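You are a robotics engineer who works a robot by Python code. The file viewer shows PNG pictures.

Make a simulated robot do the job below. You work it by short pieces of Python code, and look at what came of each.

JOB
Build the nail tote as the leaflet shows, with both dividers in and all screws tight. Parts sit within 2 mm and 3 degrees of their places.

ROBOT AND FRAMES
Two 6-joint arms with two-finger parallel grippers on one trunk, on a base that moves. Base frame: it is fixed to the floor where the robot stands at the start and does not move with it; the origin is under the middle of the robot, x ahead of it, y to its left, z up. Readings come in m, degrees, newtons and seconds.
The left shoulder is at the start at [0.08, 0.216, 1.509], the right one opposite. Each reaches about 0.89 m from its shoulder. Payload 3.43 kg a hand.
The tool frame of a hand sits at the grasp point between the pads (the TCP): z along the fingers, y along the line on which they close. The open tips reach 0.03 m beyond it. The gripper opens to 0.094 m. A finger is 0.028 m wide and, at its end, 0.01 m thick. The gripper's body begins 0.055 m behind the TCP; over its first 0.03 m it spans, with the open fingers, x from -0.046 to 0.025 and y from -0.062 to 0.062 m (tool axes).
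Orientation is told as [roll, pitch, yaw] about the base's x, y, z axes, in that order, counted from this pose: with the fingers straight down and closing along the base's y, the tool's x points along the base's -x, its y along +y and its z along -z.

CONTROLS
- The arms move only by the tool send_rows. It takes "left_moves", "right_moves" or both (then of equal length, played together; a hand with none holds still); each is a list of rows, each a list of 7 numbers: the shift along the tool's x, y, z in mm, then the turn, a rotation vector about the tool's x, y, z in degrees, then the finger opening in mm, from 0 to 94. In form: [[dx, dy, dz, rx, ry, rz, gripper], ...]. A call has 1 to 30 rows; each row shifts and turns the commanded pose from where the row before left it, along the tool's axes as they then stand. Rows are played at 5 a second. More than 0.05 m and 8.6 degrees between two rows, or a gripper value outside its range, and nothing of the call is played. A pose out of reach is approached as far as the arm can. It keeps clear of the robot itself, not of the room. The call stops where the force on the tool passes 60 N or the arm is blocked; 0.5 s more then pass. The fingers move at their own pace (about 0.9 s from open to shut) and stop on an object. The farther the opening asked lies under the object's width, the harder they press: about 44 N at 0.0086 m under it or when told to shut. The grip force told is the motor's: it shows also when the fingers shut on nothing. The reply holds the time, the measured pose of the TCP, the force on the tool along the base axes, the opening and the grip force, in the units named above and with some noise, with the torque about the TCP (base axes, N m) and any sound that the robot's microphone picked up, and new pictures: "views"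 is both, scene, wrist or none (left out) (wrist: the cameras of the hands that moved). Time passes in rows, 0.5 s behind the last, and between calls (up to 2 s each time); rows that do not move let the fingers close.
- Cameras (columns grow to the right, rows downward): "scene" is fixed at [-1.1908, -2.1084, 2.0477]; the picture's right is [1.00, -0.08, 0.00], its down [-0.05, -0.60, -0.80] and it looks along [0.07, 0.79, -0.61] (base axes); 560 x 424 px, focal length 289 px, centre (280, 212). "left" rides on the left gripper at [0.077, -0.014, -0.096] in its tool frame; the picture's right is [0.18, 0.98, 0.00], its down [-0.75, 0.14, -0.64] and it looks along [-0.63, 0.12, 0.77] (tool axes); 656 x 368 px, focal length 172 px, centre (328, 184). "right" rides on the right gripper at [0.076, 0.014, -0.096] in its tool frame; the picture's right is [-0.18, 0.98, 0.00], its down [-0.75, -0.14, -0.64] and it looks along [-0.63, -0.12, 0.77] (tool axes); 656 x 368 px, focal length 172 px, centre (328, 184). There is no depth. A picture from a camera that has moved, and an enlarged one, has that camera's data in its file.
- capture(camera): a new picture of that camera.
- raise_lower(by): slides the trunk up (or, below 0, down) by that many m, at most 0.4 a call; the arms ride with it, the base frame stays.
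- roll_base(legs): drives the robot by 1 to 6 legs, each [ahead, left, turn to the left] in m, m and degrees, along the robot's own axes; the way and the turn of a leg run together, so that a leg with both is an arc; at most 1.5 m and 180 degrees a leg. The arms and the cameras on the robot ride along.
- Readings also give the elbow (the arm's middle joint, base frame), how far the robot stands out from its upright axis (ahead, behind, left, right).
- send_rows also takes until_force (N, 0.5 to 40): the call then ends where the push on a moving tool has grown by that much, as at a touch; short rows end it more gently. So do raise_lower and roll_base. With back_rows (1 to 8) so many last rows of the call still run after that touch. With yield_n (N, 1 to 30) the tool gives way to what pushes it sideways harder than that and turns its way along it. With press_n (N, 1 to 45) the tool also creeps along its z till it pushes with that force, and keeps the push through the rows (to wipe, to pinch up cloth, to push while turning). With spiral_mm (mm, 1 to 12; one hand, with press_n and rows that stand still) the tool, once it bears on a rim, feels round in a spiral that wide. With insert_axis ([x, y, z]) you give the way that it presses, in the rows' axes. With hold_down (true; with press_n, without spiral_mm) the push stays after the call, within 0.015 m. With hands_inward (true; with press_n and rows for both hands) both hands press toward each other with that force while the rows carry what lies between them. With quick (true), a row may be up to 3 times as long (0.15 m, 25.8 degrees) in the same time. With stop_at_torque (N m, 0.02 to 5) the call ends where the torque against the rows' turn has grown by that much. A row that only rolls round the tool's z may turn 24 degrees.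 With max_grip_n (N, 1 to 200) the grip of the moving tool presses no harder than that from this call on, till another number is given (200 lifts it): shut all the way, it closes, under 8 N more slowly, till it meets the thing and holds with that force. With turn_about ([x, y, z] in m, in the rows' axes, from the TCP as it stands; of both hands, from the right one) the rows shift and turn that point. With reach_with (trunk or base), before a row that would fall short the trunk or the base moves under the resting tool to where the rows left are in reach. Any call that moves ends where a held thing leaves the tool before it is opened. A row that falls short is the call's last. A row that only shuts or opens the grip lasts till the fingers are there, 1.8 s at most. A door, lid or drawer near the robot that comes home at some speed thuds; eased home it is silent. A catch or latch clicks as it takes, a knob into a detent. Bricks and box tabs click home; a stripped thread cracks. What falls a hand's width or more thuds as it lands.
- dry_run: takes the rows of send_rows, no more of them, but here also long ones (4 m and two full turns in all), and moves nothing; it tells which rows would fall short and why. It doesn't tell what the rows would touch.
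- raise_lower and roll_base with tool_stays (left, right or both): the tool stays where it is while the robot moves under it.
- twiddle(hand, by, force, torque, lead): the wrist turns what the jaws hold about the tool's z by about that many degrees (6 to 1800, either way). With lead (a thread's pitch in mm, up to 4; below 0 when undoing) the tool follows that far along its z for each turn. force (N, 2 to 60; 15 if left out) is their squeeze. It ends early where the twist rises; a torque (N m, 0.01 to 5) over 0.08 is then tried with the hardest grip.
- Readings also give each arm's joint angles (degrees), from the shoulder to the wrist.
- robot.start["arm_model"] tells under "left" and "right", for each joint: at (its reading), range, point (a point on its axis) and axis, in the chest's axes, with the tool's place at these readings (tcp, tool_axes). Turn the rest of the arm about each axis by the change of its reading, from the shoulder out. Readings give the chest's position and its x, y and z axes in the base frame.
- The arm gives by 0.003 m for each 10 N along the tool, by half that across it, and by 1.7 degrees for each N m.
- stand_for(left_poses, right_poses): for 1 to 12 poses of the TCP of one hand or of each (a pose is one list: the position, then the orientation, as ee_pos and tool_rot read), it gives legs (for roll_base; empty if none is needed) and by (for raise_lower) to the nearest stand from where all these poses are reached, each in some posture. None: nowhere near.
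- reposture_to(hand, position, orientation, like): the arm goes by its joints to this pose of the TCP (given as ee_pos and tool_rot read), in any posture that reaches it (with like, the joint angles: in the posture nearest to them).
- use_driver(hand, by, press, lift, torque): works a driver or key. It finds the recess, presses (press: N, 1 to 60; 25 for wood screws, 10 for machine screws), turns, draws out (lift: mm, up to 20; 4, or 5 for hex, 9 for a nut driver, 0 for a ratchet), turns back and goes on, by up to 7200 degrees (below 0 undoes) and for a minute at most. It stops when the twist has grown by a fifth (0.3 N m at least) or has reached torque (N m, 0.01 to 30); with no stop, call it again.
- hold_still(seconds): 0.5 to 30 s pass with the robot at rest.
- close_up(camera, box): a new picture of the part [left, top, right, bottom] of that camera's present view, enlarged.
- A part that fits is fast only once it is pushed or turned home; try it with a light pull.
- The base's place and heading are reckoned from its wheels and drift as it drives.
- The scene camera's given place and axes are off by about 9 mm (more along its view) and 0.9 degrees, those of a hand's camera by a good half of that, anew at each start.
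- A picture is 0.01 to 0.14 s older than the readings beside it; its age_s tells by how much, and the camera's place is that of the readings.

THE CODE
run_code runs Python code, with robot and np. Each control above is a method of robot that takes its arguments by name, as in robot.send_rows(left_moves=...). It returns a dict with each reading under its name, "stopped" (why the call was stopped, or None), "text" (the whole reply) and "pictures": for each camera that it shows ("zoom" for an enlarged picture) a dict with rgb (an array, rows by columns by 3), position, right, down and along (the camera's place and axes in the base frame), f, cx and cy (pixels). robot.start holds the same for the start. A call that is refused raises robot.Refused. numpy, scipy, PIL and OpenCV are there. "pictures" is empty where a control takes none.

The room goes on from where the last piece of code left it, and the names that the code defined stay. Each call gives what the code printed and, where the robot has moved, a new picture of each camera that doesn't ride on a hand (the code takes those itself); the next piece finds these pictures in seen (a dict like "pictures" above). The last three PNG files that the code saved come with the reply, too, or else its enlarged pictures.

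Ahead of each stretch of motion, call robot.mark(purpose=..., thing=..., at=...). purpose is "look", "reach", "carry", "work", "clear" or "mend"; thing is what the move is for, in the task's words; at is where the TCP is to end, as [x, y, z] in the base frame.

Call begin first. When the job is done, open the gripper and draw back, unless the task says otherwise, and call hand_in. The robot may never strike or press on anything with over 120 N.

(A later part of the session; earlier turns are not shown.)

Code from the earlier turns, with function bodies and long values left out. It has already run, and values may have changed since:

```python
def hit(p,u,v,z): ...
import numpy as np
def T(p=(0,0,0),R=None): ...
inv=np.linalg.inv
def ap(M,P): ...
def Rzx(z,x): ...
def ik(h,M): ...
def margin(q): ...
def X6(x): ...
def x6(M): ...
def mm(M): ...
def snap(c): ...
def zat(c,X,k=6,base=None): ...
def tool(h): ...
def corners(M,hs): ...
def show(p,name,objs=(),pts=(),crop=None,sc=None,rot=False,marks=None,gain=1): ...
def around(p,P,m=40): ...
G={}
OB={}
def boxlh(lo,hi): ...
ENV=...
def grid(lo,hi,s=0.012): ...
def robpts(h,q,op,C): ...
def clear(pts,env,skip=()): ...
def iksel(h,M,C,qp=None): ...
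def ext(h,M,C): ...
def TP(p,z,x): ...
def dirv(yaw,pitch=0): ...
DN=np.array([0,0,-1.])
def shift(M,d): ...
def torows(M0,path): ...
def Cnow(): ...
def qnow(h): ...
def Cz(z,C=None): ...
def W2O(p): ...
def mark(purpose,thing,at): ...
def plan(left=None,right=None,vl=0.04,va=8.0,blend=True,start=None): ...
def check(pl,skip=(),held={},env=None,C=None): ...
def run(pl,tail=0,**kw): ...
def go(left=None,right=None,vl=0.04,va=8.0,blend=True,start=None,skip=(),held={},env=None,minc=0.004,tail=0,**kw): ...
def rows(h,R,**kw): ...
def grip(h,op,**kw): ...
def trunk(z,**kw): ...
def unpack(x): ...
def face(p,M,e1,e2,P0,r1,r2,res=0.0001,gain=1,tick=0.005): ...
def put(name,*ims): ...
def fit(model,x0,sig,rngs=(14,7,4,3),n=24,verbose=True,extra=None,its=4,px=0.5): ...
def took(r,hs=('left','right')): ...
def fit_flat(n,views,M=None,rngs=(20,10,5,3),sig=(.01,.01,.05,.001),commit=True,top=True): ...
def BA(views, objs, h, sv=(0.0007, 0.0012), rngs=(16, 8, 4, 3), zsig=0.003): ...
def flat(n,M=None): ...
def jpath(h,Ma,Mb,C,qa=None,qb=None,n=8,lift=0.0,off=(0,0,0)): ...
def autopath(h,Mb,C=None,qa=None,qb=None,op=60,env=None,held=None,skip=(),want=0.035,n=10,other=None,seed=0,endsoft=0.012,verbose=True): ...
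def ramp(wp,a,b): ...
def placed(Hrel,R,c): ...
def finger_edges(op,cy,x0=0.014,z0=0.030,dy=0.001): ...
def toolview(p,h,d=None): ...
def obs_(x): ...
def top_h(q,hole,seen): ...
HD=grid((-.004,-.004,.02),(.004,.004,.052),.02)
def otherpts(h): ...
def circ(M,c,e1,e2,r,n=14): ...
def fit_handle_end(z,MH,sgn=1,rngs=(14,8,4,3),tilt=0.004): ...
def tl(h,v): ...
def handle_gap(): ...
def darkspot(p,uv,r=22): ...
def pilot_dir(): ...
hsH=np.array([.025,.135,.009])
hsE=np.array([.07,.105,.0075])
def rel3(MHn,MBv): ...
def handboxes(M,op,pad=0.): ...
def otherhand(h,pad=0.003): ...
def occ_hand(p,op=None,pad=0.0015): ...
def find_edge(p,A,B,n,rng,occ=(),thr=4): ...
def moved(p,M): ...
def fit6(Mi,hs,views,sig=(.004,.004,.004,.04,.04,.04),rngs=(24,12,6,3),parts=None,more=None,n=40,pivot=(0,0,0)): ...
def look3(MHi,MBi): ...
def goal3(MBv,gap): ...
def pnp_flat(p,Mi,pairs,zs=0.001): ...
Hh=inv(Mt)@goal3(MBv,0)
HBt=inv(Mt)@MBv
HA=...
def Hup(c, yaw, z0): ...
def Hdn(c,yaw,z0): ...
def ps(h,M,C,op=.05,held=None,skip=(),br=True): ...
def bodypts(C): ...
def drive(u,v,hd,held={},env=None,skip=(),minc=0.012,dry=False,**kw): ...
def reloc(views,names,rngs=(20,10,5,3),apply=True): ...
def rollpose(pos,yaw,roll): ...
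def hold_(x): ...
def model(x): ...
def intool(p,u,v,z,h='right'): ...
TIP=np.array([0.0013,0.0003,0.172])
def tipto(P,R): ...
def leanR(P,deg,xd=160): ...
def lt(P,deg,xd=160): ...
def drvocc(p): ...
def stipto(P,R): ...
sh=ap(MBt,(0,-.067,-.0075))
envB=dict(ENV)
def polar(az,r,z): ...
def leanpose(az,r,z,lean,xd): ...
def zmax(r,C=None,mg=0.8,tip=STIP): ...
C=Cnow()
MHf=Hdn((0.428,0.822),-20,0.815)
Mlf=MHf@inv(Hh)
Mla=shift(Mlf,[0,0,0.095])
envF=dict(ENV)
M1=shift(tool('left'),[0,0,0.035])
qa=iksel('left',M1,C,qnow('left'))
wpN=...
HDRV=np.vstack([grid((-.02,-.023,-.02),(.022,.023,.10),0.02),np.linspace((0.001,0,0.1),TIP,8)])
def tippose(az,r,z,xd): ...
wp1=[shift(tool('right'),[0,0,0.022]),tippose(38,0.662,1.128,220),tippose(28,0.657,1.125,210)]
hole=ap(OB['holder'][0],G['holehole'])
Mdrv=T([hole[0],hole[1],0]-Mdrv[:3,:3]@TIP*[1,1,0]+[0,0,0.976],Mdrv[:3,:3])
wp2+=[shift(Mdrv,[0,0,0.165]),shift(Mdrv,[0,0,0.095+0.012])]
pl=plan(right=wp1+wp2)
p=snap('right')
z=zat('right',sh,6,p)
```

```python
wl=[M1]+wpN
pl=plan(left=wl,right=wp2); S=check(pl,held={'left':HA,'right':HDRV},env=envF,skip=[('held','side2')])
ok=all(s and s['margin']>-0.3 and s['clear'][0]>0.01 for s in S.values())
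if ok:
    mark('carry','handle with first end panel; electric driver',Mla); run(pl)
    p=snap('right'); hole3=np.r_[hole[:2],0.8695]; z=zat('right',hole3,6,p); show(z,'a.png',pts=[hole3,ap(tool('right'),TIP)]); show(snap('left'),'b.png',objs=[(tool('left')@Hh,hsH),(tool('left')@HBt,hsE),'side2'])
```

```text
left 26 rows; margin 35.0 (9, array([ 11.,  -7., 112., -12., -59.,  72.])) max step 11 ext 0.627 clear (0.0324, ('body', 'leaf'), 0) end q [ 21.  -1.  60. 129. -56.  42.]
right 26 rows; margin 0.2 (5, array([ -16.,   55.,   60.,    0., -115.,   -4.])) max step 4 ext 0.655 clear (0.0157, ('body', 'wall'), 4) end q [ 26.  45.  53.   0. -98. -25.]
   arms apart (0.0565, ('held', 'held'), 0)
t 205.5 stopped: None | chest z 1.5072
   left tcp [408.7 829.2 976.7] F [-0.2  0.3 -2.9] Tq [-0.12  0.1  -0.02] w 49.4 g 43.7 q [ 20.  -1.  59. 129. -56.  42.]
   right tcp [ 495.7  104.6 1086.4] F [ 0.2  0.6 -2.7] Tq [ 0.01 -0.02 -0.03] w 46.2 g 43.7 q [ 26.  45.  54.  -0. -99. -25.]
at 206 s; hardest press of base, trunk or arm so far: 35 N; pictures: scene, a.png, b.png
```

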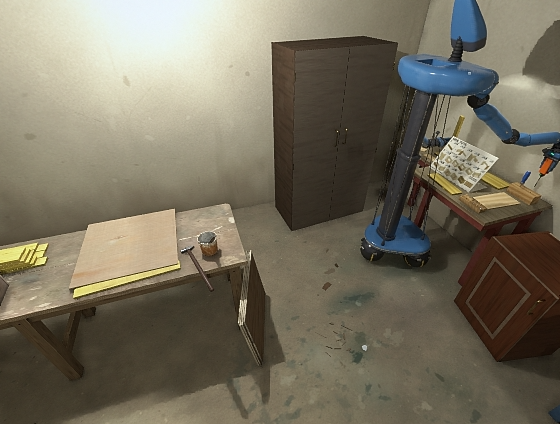

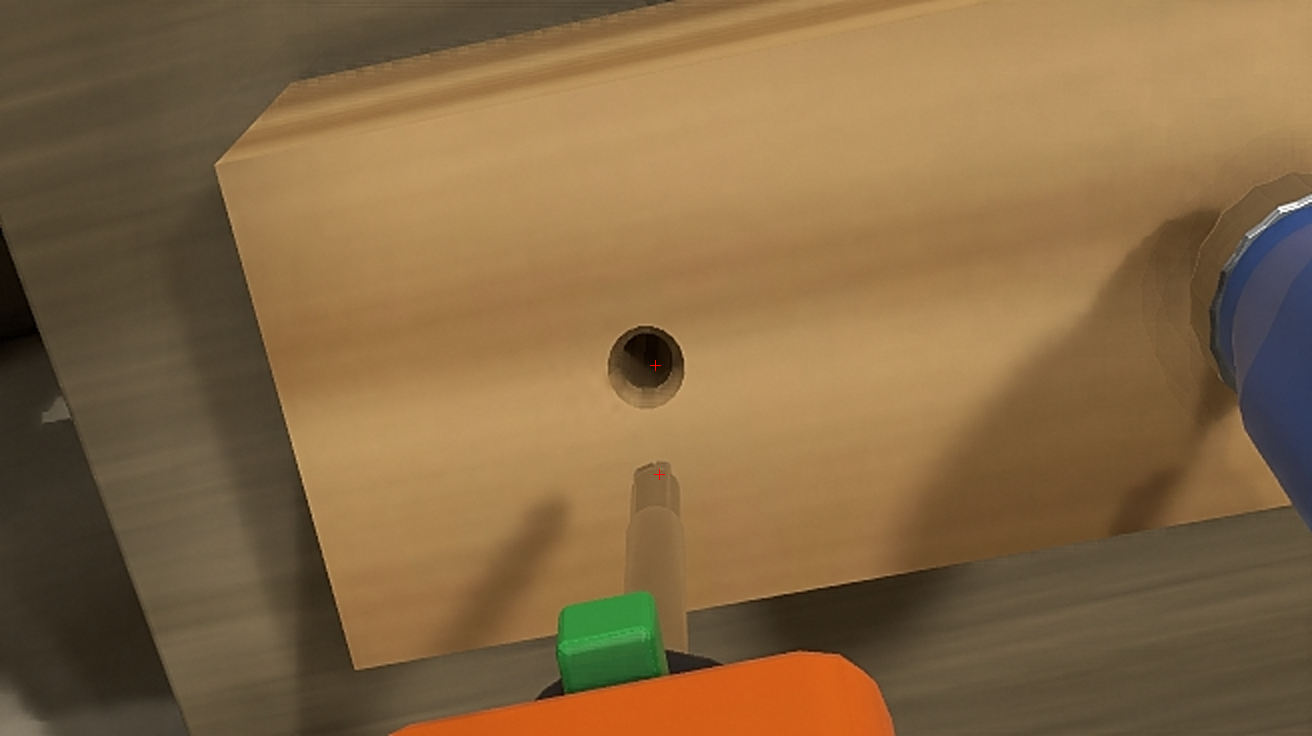

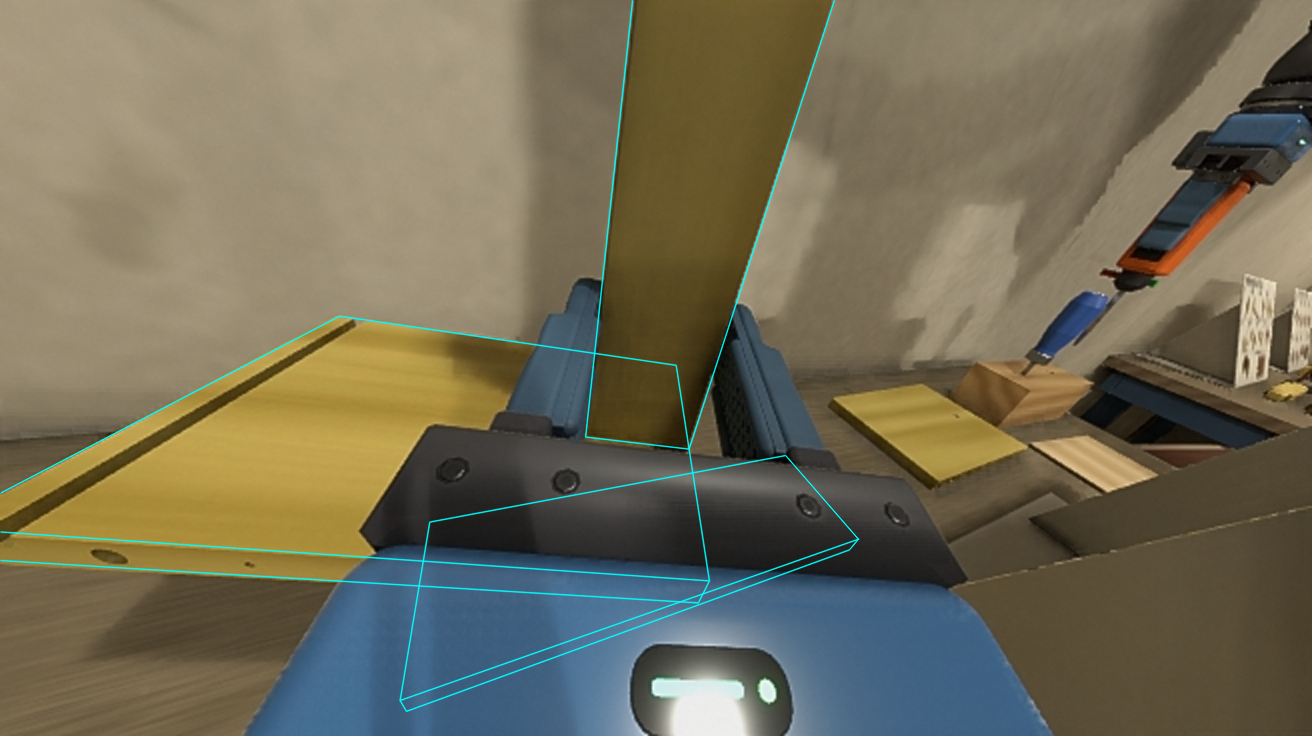

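```python
Mt=G['WO']@z['toolO']; hw=hit(z,646.5/2,367/2,0.8695); print(hw,hole3, ap(Mt,TIP), Mt[:3,2])
dW=np.r_[(hw-ap(Mt,TIP))[:2],0]; dT=Mt[:3,:3].T@dW; print(dW*1000,dT*1000)
print('bit in pic',intool(z,656/2,473/2,0.171))
mark('carry','electric driver',Mdrv)
rows('right',[[dT[0]*1000,dT[1]*1000,8,0,0,0,0],[0,0,18,0,0,0,0],[0,0,10,0,0,0,0]])
p=snap('right'); z=zat('right',hw,6,p); show(z,'a.png',pts=[ap(tool('right'),TIP)],crop=(230,110,430,290),sc=4)
```

```text
[0.4927 0.1023 0.8695] [0.4927 0.1037 0.8695] [0.4946 0.1042 0.9144] [ 0.0008 -0.0045 -1.    ]
[-1.8796 -1.8788  0.    ] [ 1.8422 -1.9154  0.0071]
bit in pic [ 0.0018 -0.0001  0.171 ]
t 206.6 stopped: None | chest z 1.5072
   right tcp [ 494.   103.4 1051.6] F [ 0.7  0.4 -3.7] Tq [0.01 0.03 0.02] w 46.2 g 44.1 q [ 26.  45.  48.  -0. -92. -25.]
at 207 s; hardest press of base, trunk or arm so far: 35 N; pictures: scene, a.png
```

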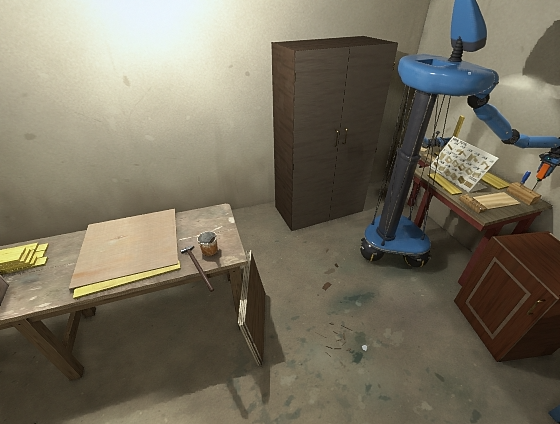

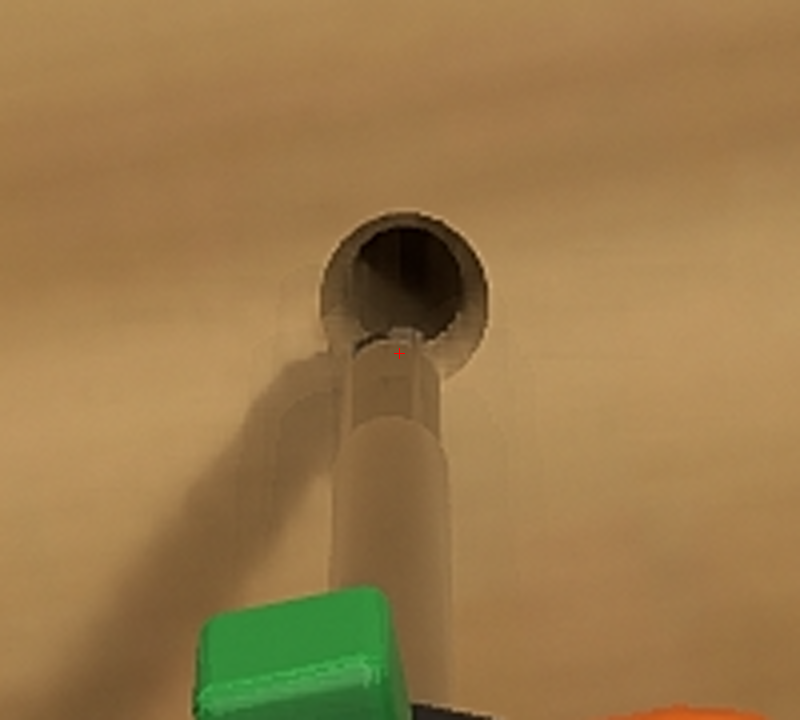

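```python
Mt=G['WO']@z['toolO']; zt=ap(inv(Mt),hw)[2]; hh=intool(z,331.25,185,zt); print(zt,hh)
d=(hh[:2]-[0.0017,0.0])*1000
rows('right',[[d[0],d[1],5,0,0,0,0]])
trunk(1.445,until_force=8)
```

```text
0.18207266618335094 [0.0016 0.0007 0.1821]
t 207.2 stopped: None | chest z 1.5072
   right tcp [ 493.7  103.1 1043.7] F [ 0.9 -0.6 -2.6] Tq [0.   0.01 0.02] w 46.2 g 43.3 q [ 26.  45.  47.  -0. -92. -25.]
t 209.5 stopped: the force on the tool changed by as much as was asked; the commanded pose is now the measured one | chest z 1.4881
   left tcp [406.9 827.8 957.3] F [-0.4 -0.9 -3.3] Tq [-0.08  0.11 -0.02] w 49.4 g 43.9 q [ 20.  -1.  59. 129. -56.  42.]
   right tcp [ 494.8  103.1 1027.8] F [ 0.6 -0.1 -3. ] Tq [-0.02  0.05  0.01] w 46.2 g 43.6 q [ 26.  45.  47.  -0. -92. -25.]
at 210 s; hardest press of base, trunk or arm so far: 35 N; pictures: scene
```

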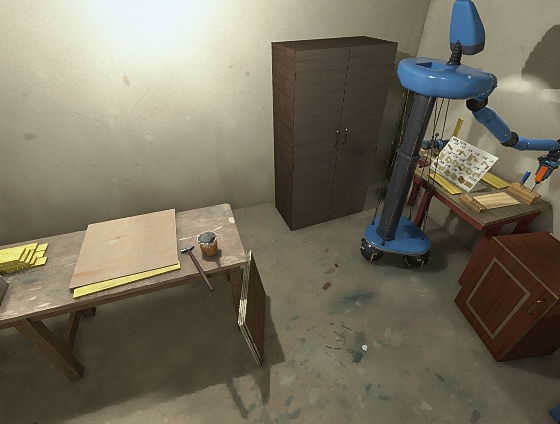

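```python
p=snap('right'); z=zat('right',hw,6,p); show(z,'a.png',crop=(230,110,430,290),sc=4); print(G['last']['text'])
```

```text
t: 209.5
left_ee_pos: [0.5308, 0.129, 0.9566]
left_tool_rot: [-179.5, 81.7, -7.0]
left_force: [-0.2, -1.0, -3.3]
left_wrist_torque: [-0.1, 0.09, -0.02]
left_grip_width: 0.0494
left_grip_force: 43.9
left_joint angles: [20.5, -0.9, 0.0, 59.3, 128.8, -55.7, 42.0]
left_elbow: [0.1174, 0.0223, 1.1247]
right_ee_pos: [0.7727, -0.5598, 1.0276]
right_tool_rot: [-0.2, 0.1, 11.2]
right_force: [0.6, 0.0, -3.0]
right_wrist_torque: [-0.03, 0.04, 0.01]
right_grip_width: 0.0462
right_grip_force: 43.6
right_joint angles: [26.0, 45.2, 0.0, 46.7, -0.2, -92.0, -24.8]
right_elbow: [0.4606, -0.4836, 1.262]
trunk travel left (down, up): [-0.82, 0.02]
robot x, y, heading: [0.0633, -0.2233, 12.0]
stands out: [0.674, 0.367, 0.377, 0.532]
chest position: [0.0629, -0.2253, 1.4881]
chest axes: [[0.9763, 0.2165, -0.0016], [-0.2165, 0.9763, 0.0008], [0.0017, -0.0004, 1.0]]
hardest press of base, trunk or arm so far: 35 N
stops so far: 1
stopped: the force on the tool changed by as much as was asked; the commanded pose is now the measured one
at 210 s; hardest press of base, trunk or arm so far: 35 N; pictures: a.png
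```

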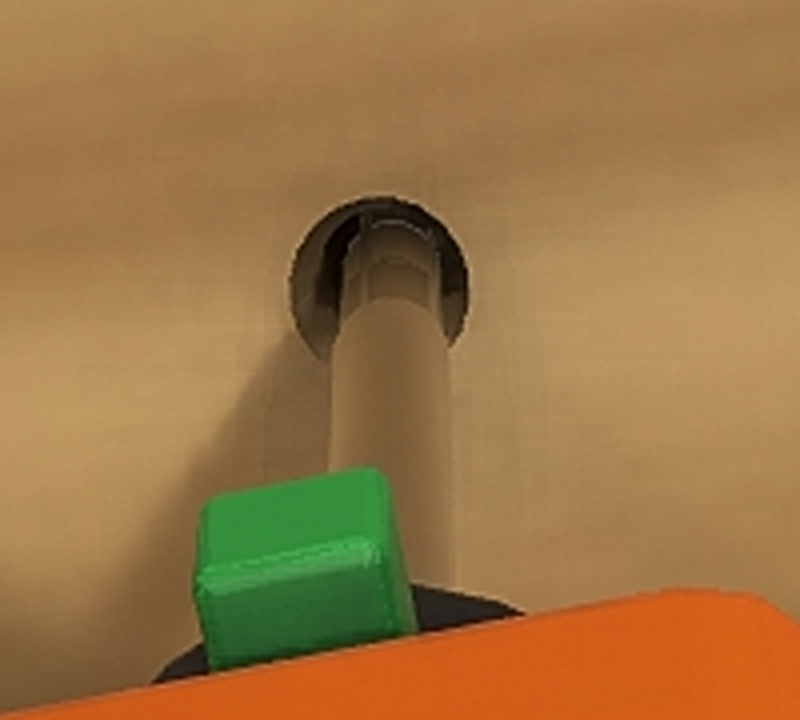

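```python
Mt=G['WO']@z['toolO']; zt=ap(inv(Mt),hw)[2]; hh=intool(z,325,182,zt); print(zt,hh)
d=(hh[:2]-[0.0017,0.0])*1000
rows('right',[[d[0],d[1],3,0,0,0,0]])
trunk(1.448,until_force=15)
```

```text
0.16003480873436526 [ 0.0019 -0.0008  0.16  ]
t 210.4 stopped: None | chest z 1.4888
   right tcp [ 494.3  103.1 1024.6] F [ 0.9 -1.2 -3.9] Tq [-0.01 -0.01  0.03] w 46.2 g 43.9 q [ 26.  45.  46.  -0. -91. -25.]
t 213.5 stopped: None | chest z 1.4476
   left tcp [407.7 829.9 915.5] F [-0.7 -0.3 -3.6] Tq [-0.13  0.14  0.01] w 49.4 g 43.9 q [ 21.  -1.  59. 129. -56.  42.]
   right tcp [493.8 102.7 984.6] F [ 1.1  0.2 -4. ] Tq [0.   0.01 0.  ] w 46.2 g 43.0 q [ 26.  45.  46.  -0. -92. -25.]
at 214 s; hardest press of base, trunk or arm so far: 35 N; pictures: scene
```

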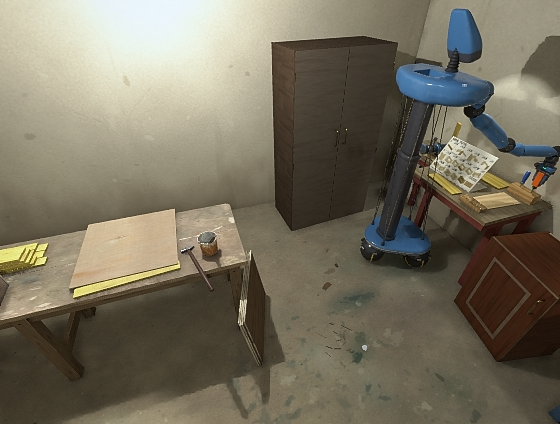

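```python
rows('right',[[0,0,4,0,0,0,0]]*3,until_force=4)
ML=tool('left'); print('B normal',(ML@HBt)[:3,2], 'corners z',np.round(corners(ML@HBt,hsE)[:,2],4))
mark('carry','handle with first end panel',Mlf)
go(left=[shift(Mlf,[0,0,0.008])],held={'left':HA},env=envF,vl=0.02)
ML=tool('left'); print('corners z',np.round(corners(ML@HBt,hsE)[:,2],4))
rows('left',[list(tl('left',[0,0,-0.003])*1)[:3]+[0,0,0,0]]*0+[list(ML[:3,:3].T@[0,0,-3.])+[0,0,0,0]]*4,until_force=3)
ML=tool('left'); print('corners z',np.round(corners(ML@HBt,hsE)[:,2],4))
```

```text
t 214.9 stopped: stopped in row 3 (right hand): the force on the tool changed by as much as was asked; the commanded pose now lies on the row's line, as far along as the tool got | chest z 1.4477
   right tcp [493.8 102.4 975.2] F [ 1.  -0.8 -3.3] Tq [-0.02 -0.12 -0.03] w 46.2 g 43.6 q [ 26.  45.  44.  -0. -90. -25.]
   > stopped in row 3 (right hand): the force on the tool changed by as much as was asked; the commanded pose now lies on the row's line, as far along as the tool got
B normal [ 0.0039 -0.0021  1.    ] corners z [0.8474 0.8624 0.8475 0.8625 0.8468 0.8618 0.8469 0.8619]
left 2 rows; margin 31.9 (1, array([ 21.,   3.,  48., 132., -61.,  36.])) max step 6 ext 0.651 clear (0.008, ('held', 'side2'), 1) end q [ 21.   3.  48. 132. -61.  36.]
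   arms apart (0.3152, ('upper', 'upper'), 0)
t 215.8 stopped: None | chest z 1.4478
   left tcp [404.4 831.  891. ] F [-0.2 -0.3 -3. ] Tq [-0.11  0.18  0.02] w 49.4 g 43.6 q [ 21.   3.  50. 132. -60.  37.]
corners z [0.8228 0.8378 0.8232 0.8382 0.8219 0.8369 0.8223 0.8373]
t 217.3 stopped: stopped in row 4 (left hand): the force on the tool changed by as much as was asked; the commanded pose now lies on the row's line, as far along as the tool got | chest z 1.4477
   left tcp [406.9 830.8 883.3] F [ 0.8 -0.2 -2.8] Tq [-0.11  0.12 -0.06] w 49.4 g 43.5 q [ 21.   4.  45. 133. -62.  34.]
   > stopped in row 4 (left hand): the force on the tool changed by as much as was asked; the commanded pose now lies on the row's line, as far along as the tool got
corners z [0.8154 0.8304 0.815  0.83   0.8147 0.8297 0.8143 0.8293]
at 217 s; hardest press of base, trunk or arm so far: 35 N; pictures: scene
```

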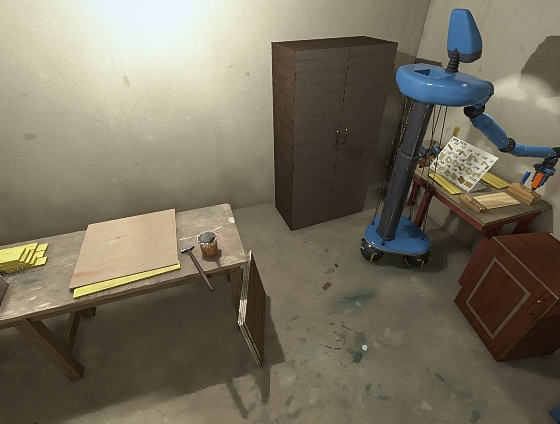

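```python
ENV['drv']=boxlh((0.47,0.08,0.87),(0.515,0.125,1.03))
G['drv_seat']=tool('right').copy()
dw=ap(OB['rack'][0],[0.015,-0.045,0.0155+0.014]); print(dw)
C=Cnow(); M0=tool('right')
Md=TP(dw+[0,0,0.0215],DN,dirv(128)); Mda=shift(Md,[0,0,0.028])
wr=[(M0,64),(shift(M0,[-0.012,0,0.03]),64),(TP((0.42,0.10,1.015),DN,dirv(172)),60),(TP((0.25,0.11,0.97),DN,dirv(152)),30),(TP((0.12,0.13,0.92),DN,dirv(132)),18),(Mda,18)]
pl=plan(right=wr[1:],start={'right':M0}); S=check(pl,skip=['drv'])
d=robot.dry_run(right_moves=torows(M0,pl[1]['right']+[(Md,18)])); print(d['text'])
```

```text
[0.0798 0.1368 0.845 ]
right 13 rows; margin 3.3 (6, array([  39.,   10.,  102.,    0., -112.,  -14.])) max step 13 ext 0.644 clear (0.0145, ('fing', 'rack'), 12) end q [ 61. -15. 114.   0. -99.  -9.]
   arms apart (0.2956, ('upper', 'upper'), 12)
right hand would fall short: row 13, 14 (row 13: the arm would meet the robot's body; short by 0.019 m and 2.0 degrees; no clear posture reaches the last pose from here; it does with the base 0.071 m ahead and 0.071 to the left; it does with the tool turned by [-1.0, 15.0, 0.0] degrees about the base axes; with reach_with the robot looks for a place from which the rows are in reach)
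at 217 s; hardest press of base, trunk or arm so far: 35 N; pictures: scene
```

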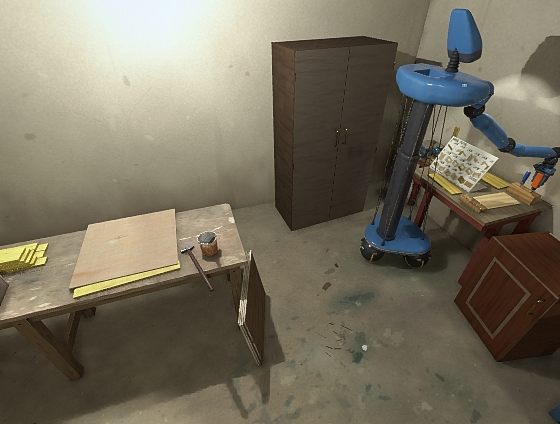

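```python
dB=np.array([-0.018,0.035,0])
Mpre=shift(Mda,-dB+[0,0,0.004])
wr=[(shift(M0,[-0.012,0,0.03]),64),(TP((0.42,0.10,1.015),DN,dirv(172)),60),(TP((0.25,0.10,0.97),DN,dirv(152)),30),(TP((0.14,0.10,0.925),DN,dirv(132)),18),(Mpre,18)]
G['op']['right']=64
pl=plan(right=wr,start={'right':M0}); S=check(pl,skip=['drv'])
d=robot.dry_run(right_moves=torows(M0,pl[1]['right']+[(shift(Md,-dB),18)])); print(d['text']); G['op']['right']=0
if 'short' not in d['text']:
    mark('clear','electric driver',shift(M0,[0,0,0.03]))
    rows('right',[[0,0,0,0,0,0,64]])
    rows('left',[list(ML[:3,:3].T@[0,0,-0.8])+[0,0,0,0]]) if False else None
    mark('reach','second dowel',Md)
    go(right=wr,skip=['drv'])
    C=Cnow(); print(C[:3,3])
    drive(C[0,3]+dB[0],C[1,3]+dB[1],0,dry=True)
```

```text
right 12 rows; margin 3.6 (5, array([  38.,   15.,   97.,    0., -111.,  -15.])) max step 13 ext 0.644 clear (0.0185, ('fing', 'rack'), 11) end q [  61.   -9.  109.    0. -100.   -9.]
   arms apart (0.3151, ('upper', 'upper'), 11)
every row is in reach
t 218.0 stopped: None | chest z 1.4472
   right tcp [492.8 102.8 976. ] F [-0.9  0.4  0. ] Tq [0.01 0.04 0.01] w 64.2 g 0.0 q [ 26.  45.  44.  -0. -90. -25.]
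right 12 rows; margin 3.5 (5, array([  38.,   15.,   97.,    0., -111.,  -16.])) max step 13 ext 0.643 clear (0.0185, ('fing', 'blue'), 0) end q [  62.   -8.  109.    0. -100.  -10.]
   arms apart (0.3152, ('upper', 'upper'), 0)
t 221.7 stopped: None | chest z 1.4472
   right tcp [ 97.4 104.  898.8] F [0.2 0.9 0. ] Tq [-0.03  0.01  0.  ] w 18.3 g 0.0 q [  62.   -8.  109.    0. -100.   -9.]
[-0.126   0.5835  1.4472]
drive leg [-0.018  0.035] -0.1 chord [-0.018  0.035] worst (0.0096, ('wrist', 'b2'), 'left', np.float64(0.0))
at 222 s; hardest press of base, trunk or arm so far: 35 N; pictures: scene
```

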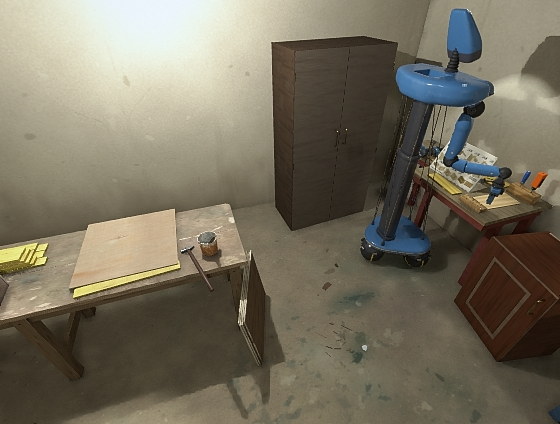

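```python
drive(C[0,3]+dB[0],C[1,3]+dB[1],0.09,minc=0.005,tool_stays='left')
ML=tool('left'); print('B corners z',np.round(corners(ML@HBt,hsE)[:,2],4),(ML@Hh)[:3,3])
p=snap('right'); z=zat('right',dw,4,p); show(z,'a.png',pts=[dw]); show(p,'b.png',objs=['rack','bottom'])
```

```text
drive leg [-0.018  0.035] -0.0 chord [-0.018  0.035] worst (0.0096, ('wrist', 'b2'), 'left', np.float64(0.0))
t 223.4 stopped: None | chest z 1.4467
   left tcp [407.7 830.8 884.3] F [-0.6  0.2 -2.8] Tq [-0.09  0.13 -0.01] w 49.4 g 43.7 q [ 13.   6.  43. 140. -58.  29.]
   right tcp [ 81.  138.5 897.9] F [0.5 0.6 0.6] Tq [0.   0.   0.01] w 18.3 g 0.0 q [  61.   -8.  108.    0. -100.   -9.]
   base now [-142.96  616.94 1446.7     0.04    0.04    0.08]
B corners z [0.8164 0.8314 0.8167 0.8317 0.8155 0.8305 0.8158 0.8308] [0.4299 0.8226 0.966 ]
at 223 s; hardest press of base, trunk or arm so far: 35 N; pictures: scene, a.png, b.png
```

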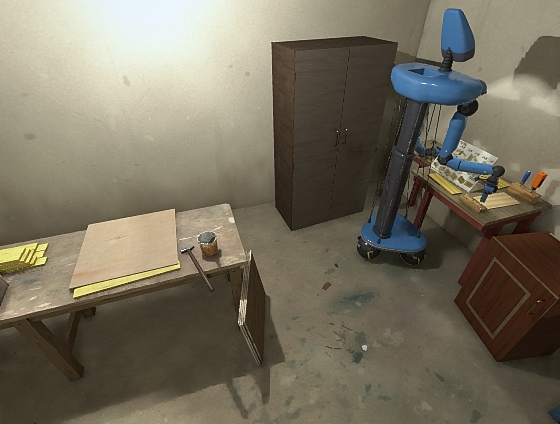

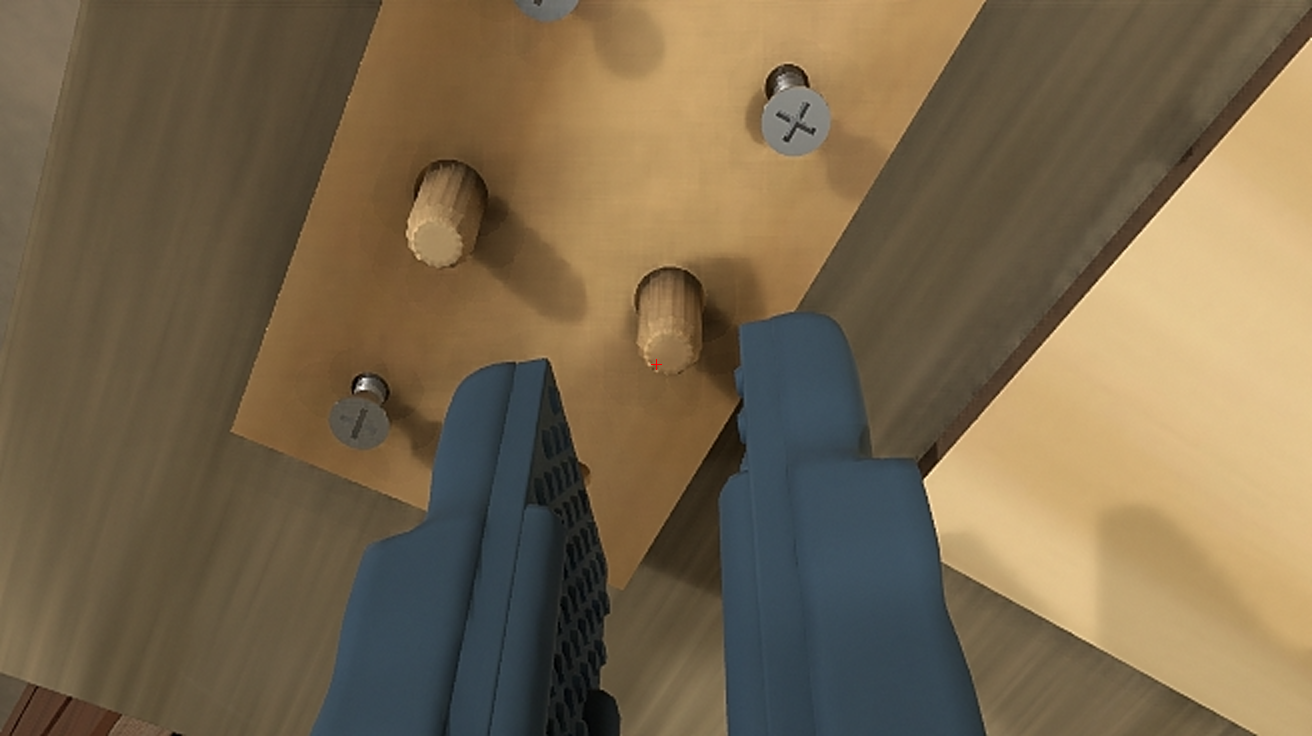

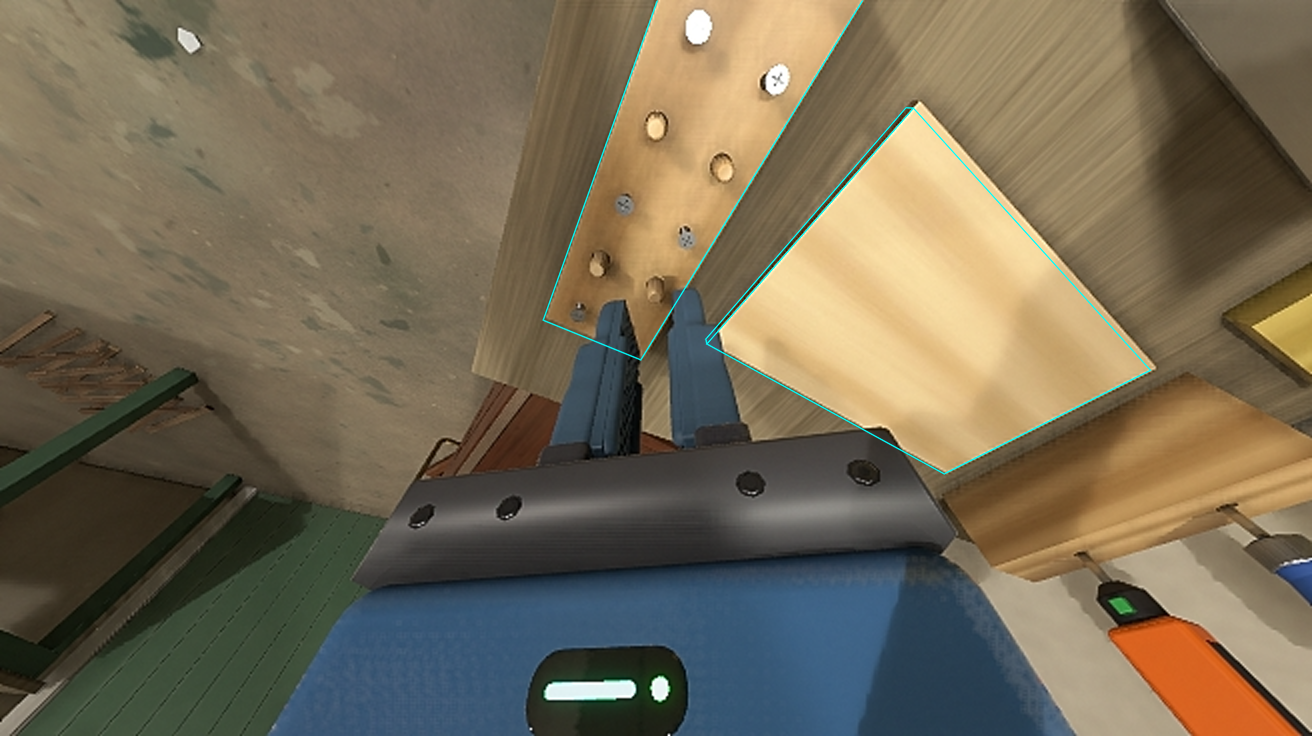

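```python
A_=np.array([tool('right')[:3,3] for i in range(10)]); print(A_.std(0)*1000,A_.mean(0))
def toolavg(h,n=10):
    Ms=[tool(h) for i in range(n)]; return Ms[0]@X6(np.mean([x6(inv(Ms[0])@M) for M in Ms],0))
Mt=toolavg('right'); zt=ap(inv(Mt),dw)[2]; e=intool(z,671/2,349/2,zt); print(e)
print('hole base',intool(z,670.5/2,299/2,zt+0.014))
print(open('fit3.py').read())
```

```text
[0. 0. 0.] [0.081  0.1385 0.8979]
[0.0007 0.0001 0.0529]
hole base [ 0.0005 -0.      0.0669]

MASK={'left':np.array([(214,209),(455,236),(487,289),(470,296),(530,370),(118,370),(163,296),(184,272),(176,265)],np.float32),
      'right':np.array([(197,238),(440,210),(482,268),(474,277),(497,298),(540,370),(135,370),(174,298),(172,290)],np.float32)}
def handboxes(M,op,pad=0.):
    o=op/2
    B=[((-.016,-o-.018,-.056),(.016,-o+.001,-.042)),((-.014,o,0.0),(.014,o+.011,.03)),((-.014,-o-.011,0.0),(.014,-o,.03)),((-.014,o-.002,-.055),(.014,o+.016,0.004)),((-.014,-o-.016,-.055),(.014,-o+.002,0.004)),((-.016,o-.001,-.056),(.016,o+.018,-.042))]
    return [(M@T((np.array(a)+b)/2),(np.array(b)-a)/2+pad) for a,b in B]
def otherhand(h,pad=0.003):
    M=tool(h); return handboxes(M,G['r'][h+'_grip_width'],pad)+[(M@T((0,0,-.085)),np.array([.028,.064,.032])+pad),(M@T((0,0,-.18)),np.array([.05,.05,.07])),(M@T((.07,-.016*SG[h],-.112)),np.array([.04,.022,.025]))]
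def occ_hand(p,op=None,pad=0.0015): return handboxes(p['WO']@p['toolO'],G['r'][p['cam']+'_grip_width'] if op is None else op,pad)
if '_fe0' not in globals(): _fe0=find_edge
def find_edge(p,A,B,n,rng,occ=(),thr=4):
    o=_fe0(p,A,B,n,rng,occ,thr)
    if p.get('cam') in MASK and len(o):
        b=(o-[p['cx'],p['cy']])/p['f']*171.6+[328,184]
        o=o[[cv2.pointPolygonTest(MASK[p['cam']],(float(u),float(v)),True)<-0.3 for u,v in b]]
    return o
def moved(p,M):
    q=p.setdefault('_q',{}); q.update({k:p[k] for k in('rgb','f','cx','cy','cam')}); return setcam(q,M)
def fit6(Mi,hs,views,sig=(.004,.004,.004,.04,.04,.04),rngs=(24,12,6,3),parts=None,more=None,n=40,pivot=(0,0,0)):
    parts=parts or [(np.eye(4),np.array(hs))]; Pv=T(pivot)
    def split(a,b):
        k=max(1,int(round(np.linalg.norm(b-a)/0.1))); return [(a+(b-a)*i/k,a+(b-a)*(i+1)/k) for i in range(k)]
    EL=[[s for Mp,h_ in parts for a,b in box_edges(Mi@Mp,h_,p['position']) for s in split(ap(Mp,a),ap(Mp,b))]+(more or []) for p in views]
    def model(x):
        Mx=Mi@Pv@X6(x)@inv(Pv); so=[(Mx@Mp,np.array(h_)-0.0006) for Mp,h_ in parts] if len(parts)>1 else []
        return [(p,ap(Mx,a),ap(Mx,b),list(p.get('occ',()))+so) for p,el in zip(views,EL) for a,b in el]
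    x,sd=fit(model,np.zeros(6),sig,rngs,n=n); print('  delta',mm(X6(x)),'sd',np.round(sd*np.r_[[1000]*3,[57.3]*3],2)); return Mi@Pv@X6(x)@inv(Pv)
at 223 s; hardest press of base, trunk or arm so far: 35 N; pictures: none, as the robot has not moved
```

```python
dl=list(ML[:3,:3].T@[0,0,-1.0])
r=took(robot.send_rows(right_moves=[[0.6,0.05,14,0,0,0,18],[0,0,13,0,0,0,18],[0,0,6,0,0,0,18]],left_moves=[dl+[0,0,0,0],dl+[0,0,0,0],[0,0,0,0,0,0,0]]))
grip('right',0)
mark('carry','second dowel',ap(tool('left')@Hh,[-0.013,-0.135-0.04,0]))
rows('right',[[0,0,-10,0,0,0,0],[0,0,-18,0,0,0,0],[0,0,-10,0,0,0,0]])
p=snap('right'); Mt=tool('right'); z=zat('right',ap(Mt,[0,0,0.04]),6,p); show(z,'a.png',pts=[ap(Mt,[0,0,0.05]),ap(Mt,[0,0,0.02])])
```

```text
t 224.2 stopped: None | chest z 1.4467
   left tcp [407.2 831.  884.7] F [-3.9 -0.8  6.1] Tq [-0.26  0.28 -0.06] w 49.4 g 43.9 q [ 13.   6.  42. 141. -58.  29.]
   right tcp [ 78.1 138.6 865.1] F [-0.4  1.4  0.3] Tq [ 0.   -0.03  0.01] w 18.3 g 0.1 q [ 62.  -9. 103.   0. -94. -10.]
t 225.3 stopped: None | chest z 1.4466
   right tcp [ 79.8 141.2 863.7] F [-0.9  0.4  0.3] Tq [-0.02  0.   -0.01] w 6.3 g 43.9 q [ 61.  -9. 103.   0. -94.  -9.]
t 226.4 stopped: None | chest z 1.4466
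   right tcp [ 80.1 139.9 902.6] F [-0.5  0.4  0.3] Tq [-0.02 -0.02  0.05] w 6.3 g 43.9 q [  61.   -8.  109.    0. -101.   -9.]
at 226 s; hardest press of base, trunk or arm so far: 35 N; pictures: scene, a.png
```

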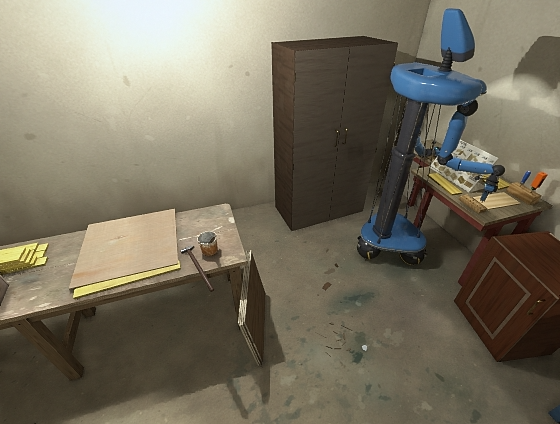

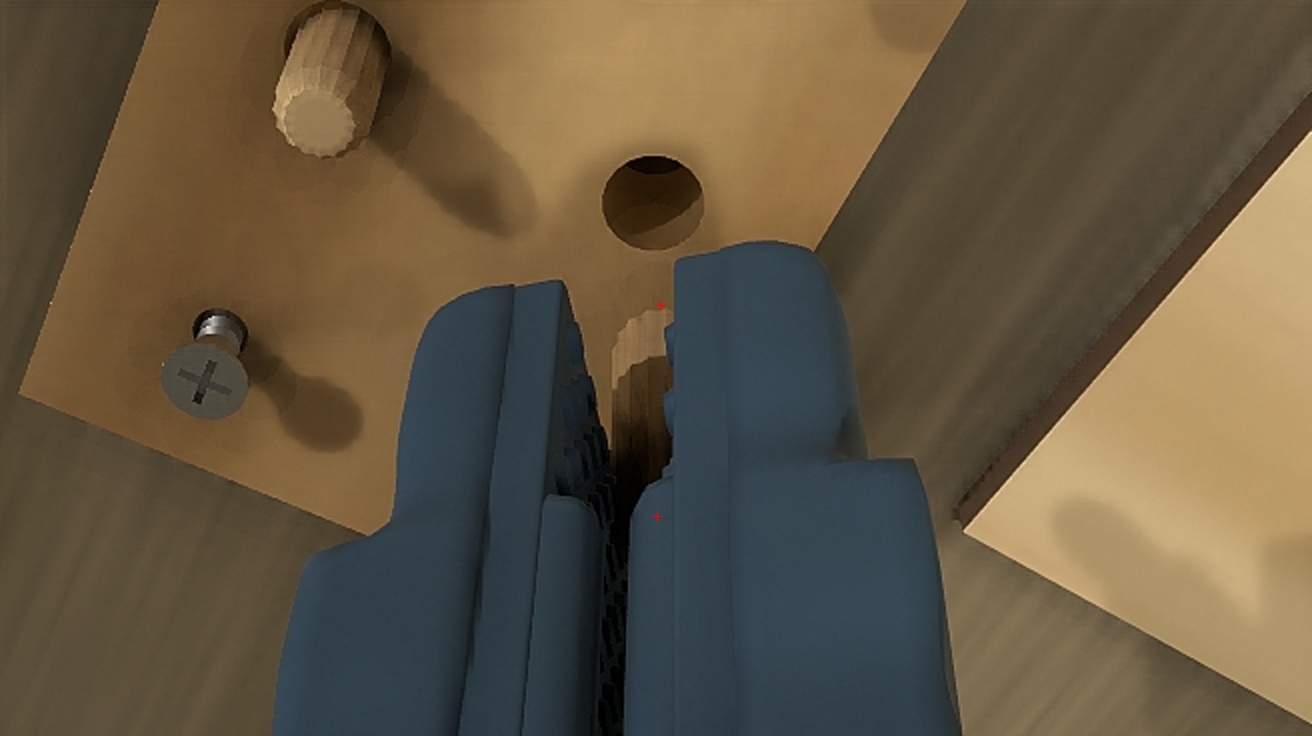

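```python
for zz in (0.070,0.072): print('hole',zz,intool(z,653/2,202/2,zz),'far rim',intool(z,653/2,250/2,zz),'near rim',intool(z,653/2,155/2,zz))
for zz in (0.078,0.080,0.082,0.085,0.088): print('bottom far rim',zz,intool(z,653/2,175/2,zz))
for zz in (0.044,0.046,0.048,0.050): print('tip sil',zz,intool(z,660/2,308/2,zz), intool(z,612/2,352/2,zz))
for zz in (0.028,0.030): print('finger corner',intool(z,675/2,260/2,zz),intool(z,561/2,281/2,zz))
show(z,'a.png',crop=(280,130,360,250),sc=7,gain=1.6)
s=snap('scene'); zs=zat('scene',ap(Mt,[0,0,0.04]),12,s); show(zs,'b.png',pts=[],crop=around(zs,[ap(Mt,[0,0,0.04])],110),sc=4)
```

```text
hole 0.07 [-0.0005 -0.0009  0.07  ] far rim [-0.0051 -0.0017  0.07  ] near rim [ 0.0038 -0.      0.07  ]
hole 0.072 [-0.0015 -0.0011  0.072 ] far rim [-0.0061 -0.002   0.072 ] near rim [ 0.0029 -0.0002  0.072 ]
bottom far rim 0.078 [-0.0017 -0.0011  0.078 ]
bottom far rim 0.08 [-0.0026 -0.0013  0.08  ]
bottom far rim 0.082 [-0.0035 -0.0015  0.082 ]
bottom far rim 0.085 [-0.0049 -0.0018  0.085 ]
bottom far rim 0.088 [-0.0062 -0.0021  0.088 ]
tip sil 0.044 [0.003  0.0006 0.044 ] [-0.0001 -0.0038  0.044 ]
tip sil 0.046 [0.0019 0.0004 0.046 ] [-0.0012 -0.0041  0.046 ]
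tip sil 0.048 [0.0008 0.0002 0.048 ] [-0.0023 -0.0044  0.048 ]
tip sil 0.05 [-0.0002 -0.0001  0.05  ] [-0.0035 -0.0047  0.05  ]
finger corner [0.0149 0.004  0.028 ] [ 0.0148 -0.0039  0.028 ]
finger corner [0.0138 0.0038 0.03  ] [ 0.0137 -0.0042  0.03  ]
at 226 s; hardest press of base, trunk or arm so far: 35 N; pictures: a.png, b.png
```

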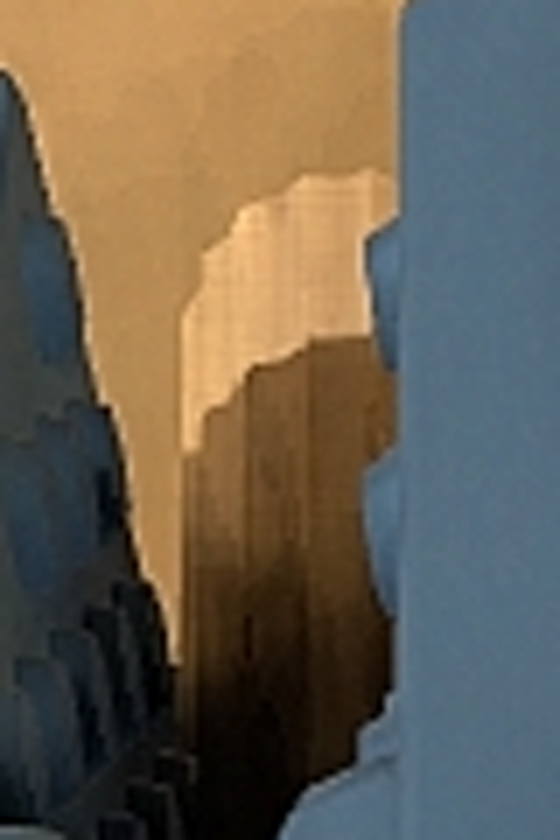

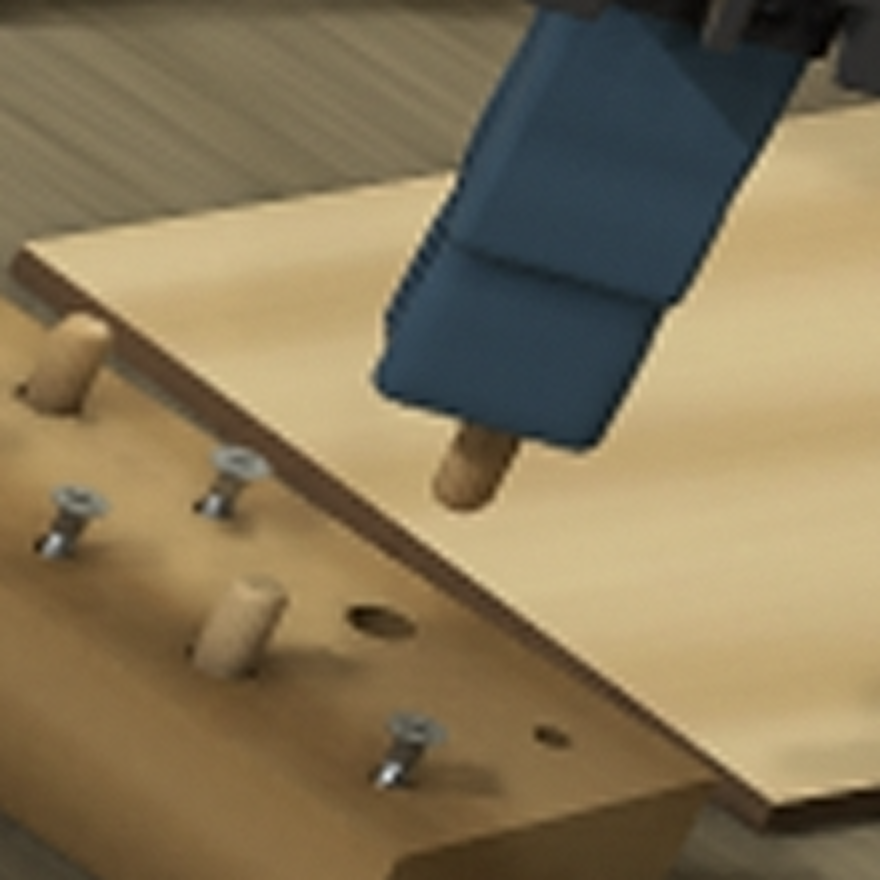

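```python
C=Cnow(); Sr=ap(C,[0.0797,-0.2156,0]); ML=tool('left'); MHn=ML@Hh; MBn=ML@HBt
dh=ap(MHn,[-0.013,-0.135,0]); d=dh[:2]-Sr[:2]; azh=np.degrees(np.arctan2(d[1],d[0])); print(dh,azh,np.hypot(*d),-MHn[:3,1])
DT=np.array([-0.001,0,0.0475])
def tcppose(az,r,z,xd): return TP(polar(az,r,z),DN,dirv(xd))
envB=dict(ENV); envB['B']=(MBn,np.array(hsE)); envB['H']=(MHn,np.array(hsH))
Rg=Rzx(MHn[:3,1],dirv(azh+180)); Mg=T(dh+[0,0,0.010]-Rg@DT,Rg)
W=[(-52,0.37,0.95),(-35,0.43,0.99),(-15,0.48,1.015),(3,0.53,1.05),(17,0.585,1.105),(27,0.62,1.158),(34,0.634,1.172)]
wp=[tcppose(az,r,z,az+180+9*(azh-az)/100) for az,r,z in W]+[Mg]
pl=plan(right=wp,vl=0.045); S=check(pl,held={'right':HD},env=envB)
if S['right']['margin']>0 and S['right']['clear'][0]>0.004:
    run(pl); p=snap('right'); z=zat('right',dh,5,p); show(z,'a.png',pts=[dh,ap(tool('right'),DT)],objs=[envB['H']])
```

```text
[0.4217 0.8112 1.1014] 39.97565590697633 0.6352756565241732 [-0.0077  0.0026  1.    ]
right 24 rows; margin -0.1 (18, array([ -23.,   50.,   65.,    0., -115.,   -1.])) max step 5 ext 0.639 clear (0.0055, ('held', 'H'), 23) end q [ -40.   57.   55.   -0. -111.    0.]
   arms apart (0.1871, ('cam', 'held'), 23)
at 226 s; hardest press of base, trunk or arm so far: 35 N; pictures: none, as the robot has not moved
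```

```python
run(pl); p=snap('right'); z=zat('right',dh,5,p); show(z,'a.png',pts=[dh,ap(tool('right'),DT)],objs=[envB['H']]); show(p,'b.png',objs=[envB['B'],'side2'])
```

```text
t 231.8 stopped: None | chest z 1.4472
   right tcp [ 419.3  811.2 1158.9] F [0.4 0.4 0. ] Tq [0.02 0.01 0.  ] w 6.3 g 43.6 q [ -40.   57.   55.   -1. -112.    0.]
at 232 s; hardest press of base, trunk or arm so far: 35 N; pictures: scene, a.png, b.png
```

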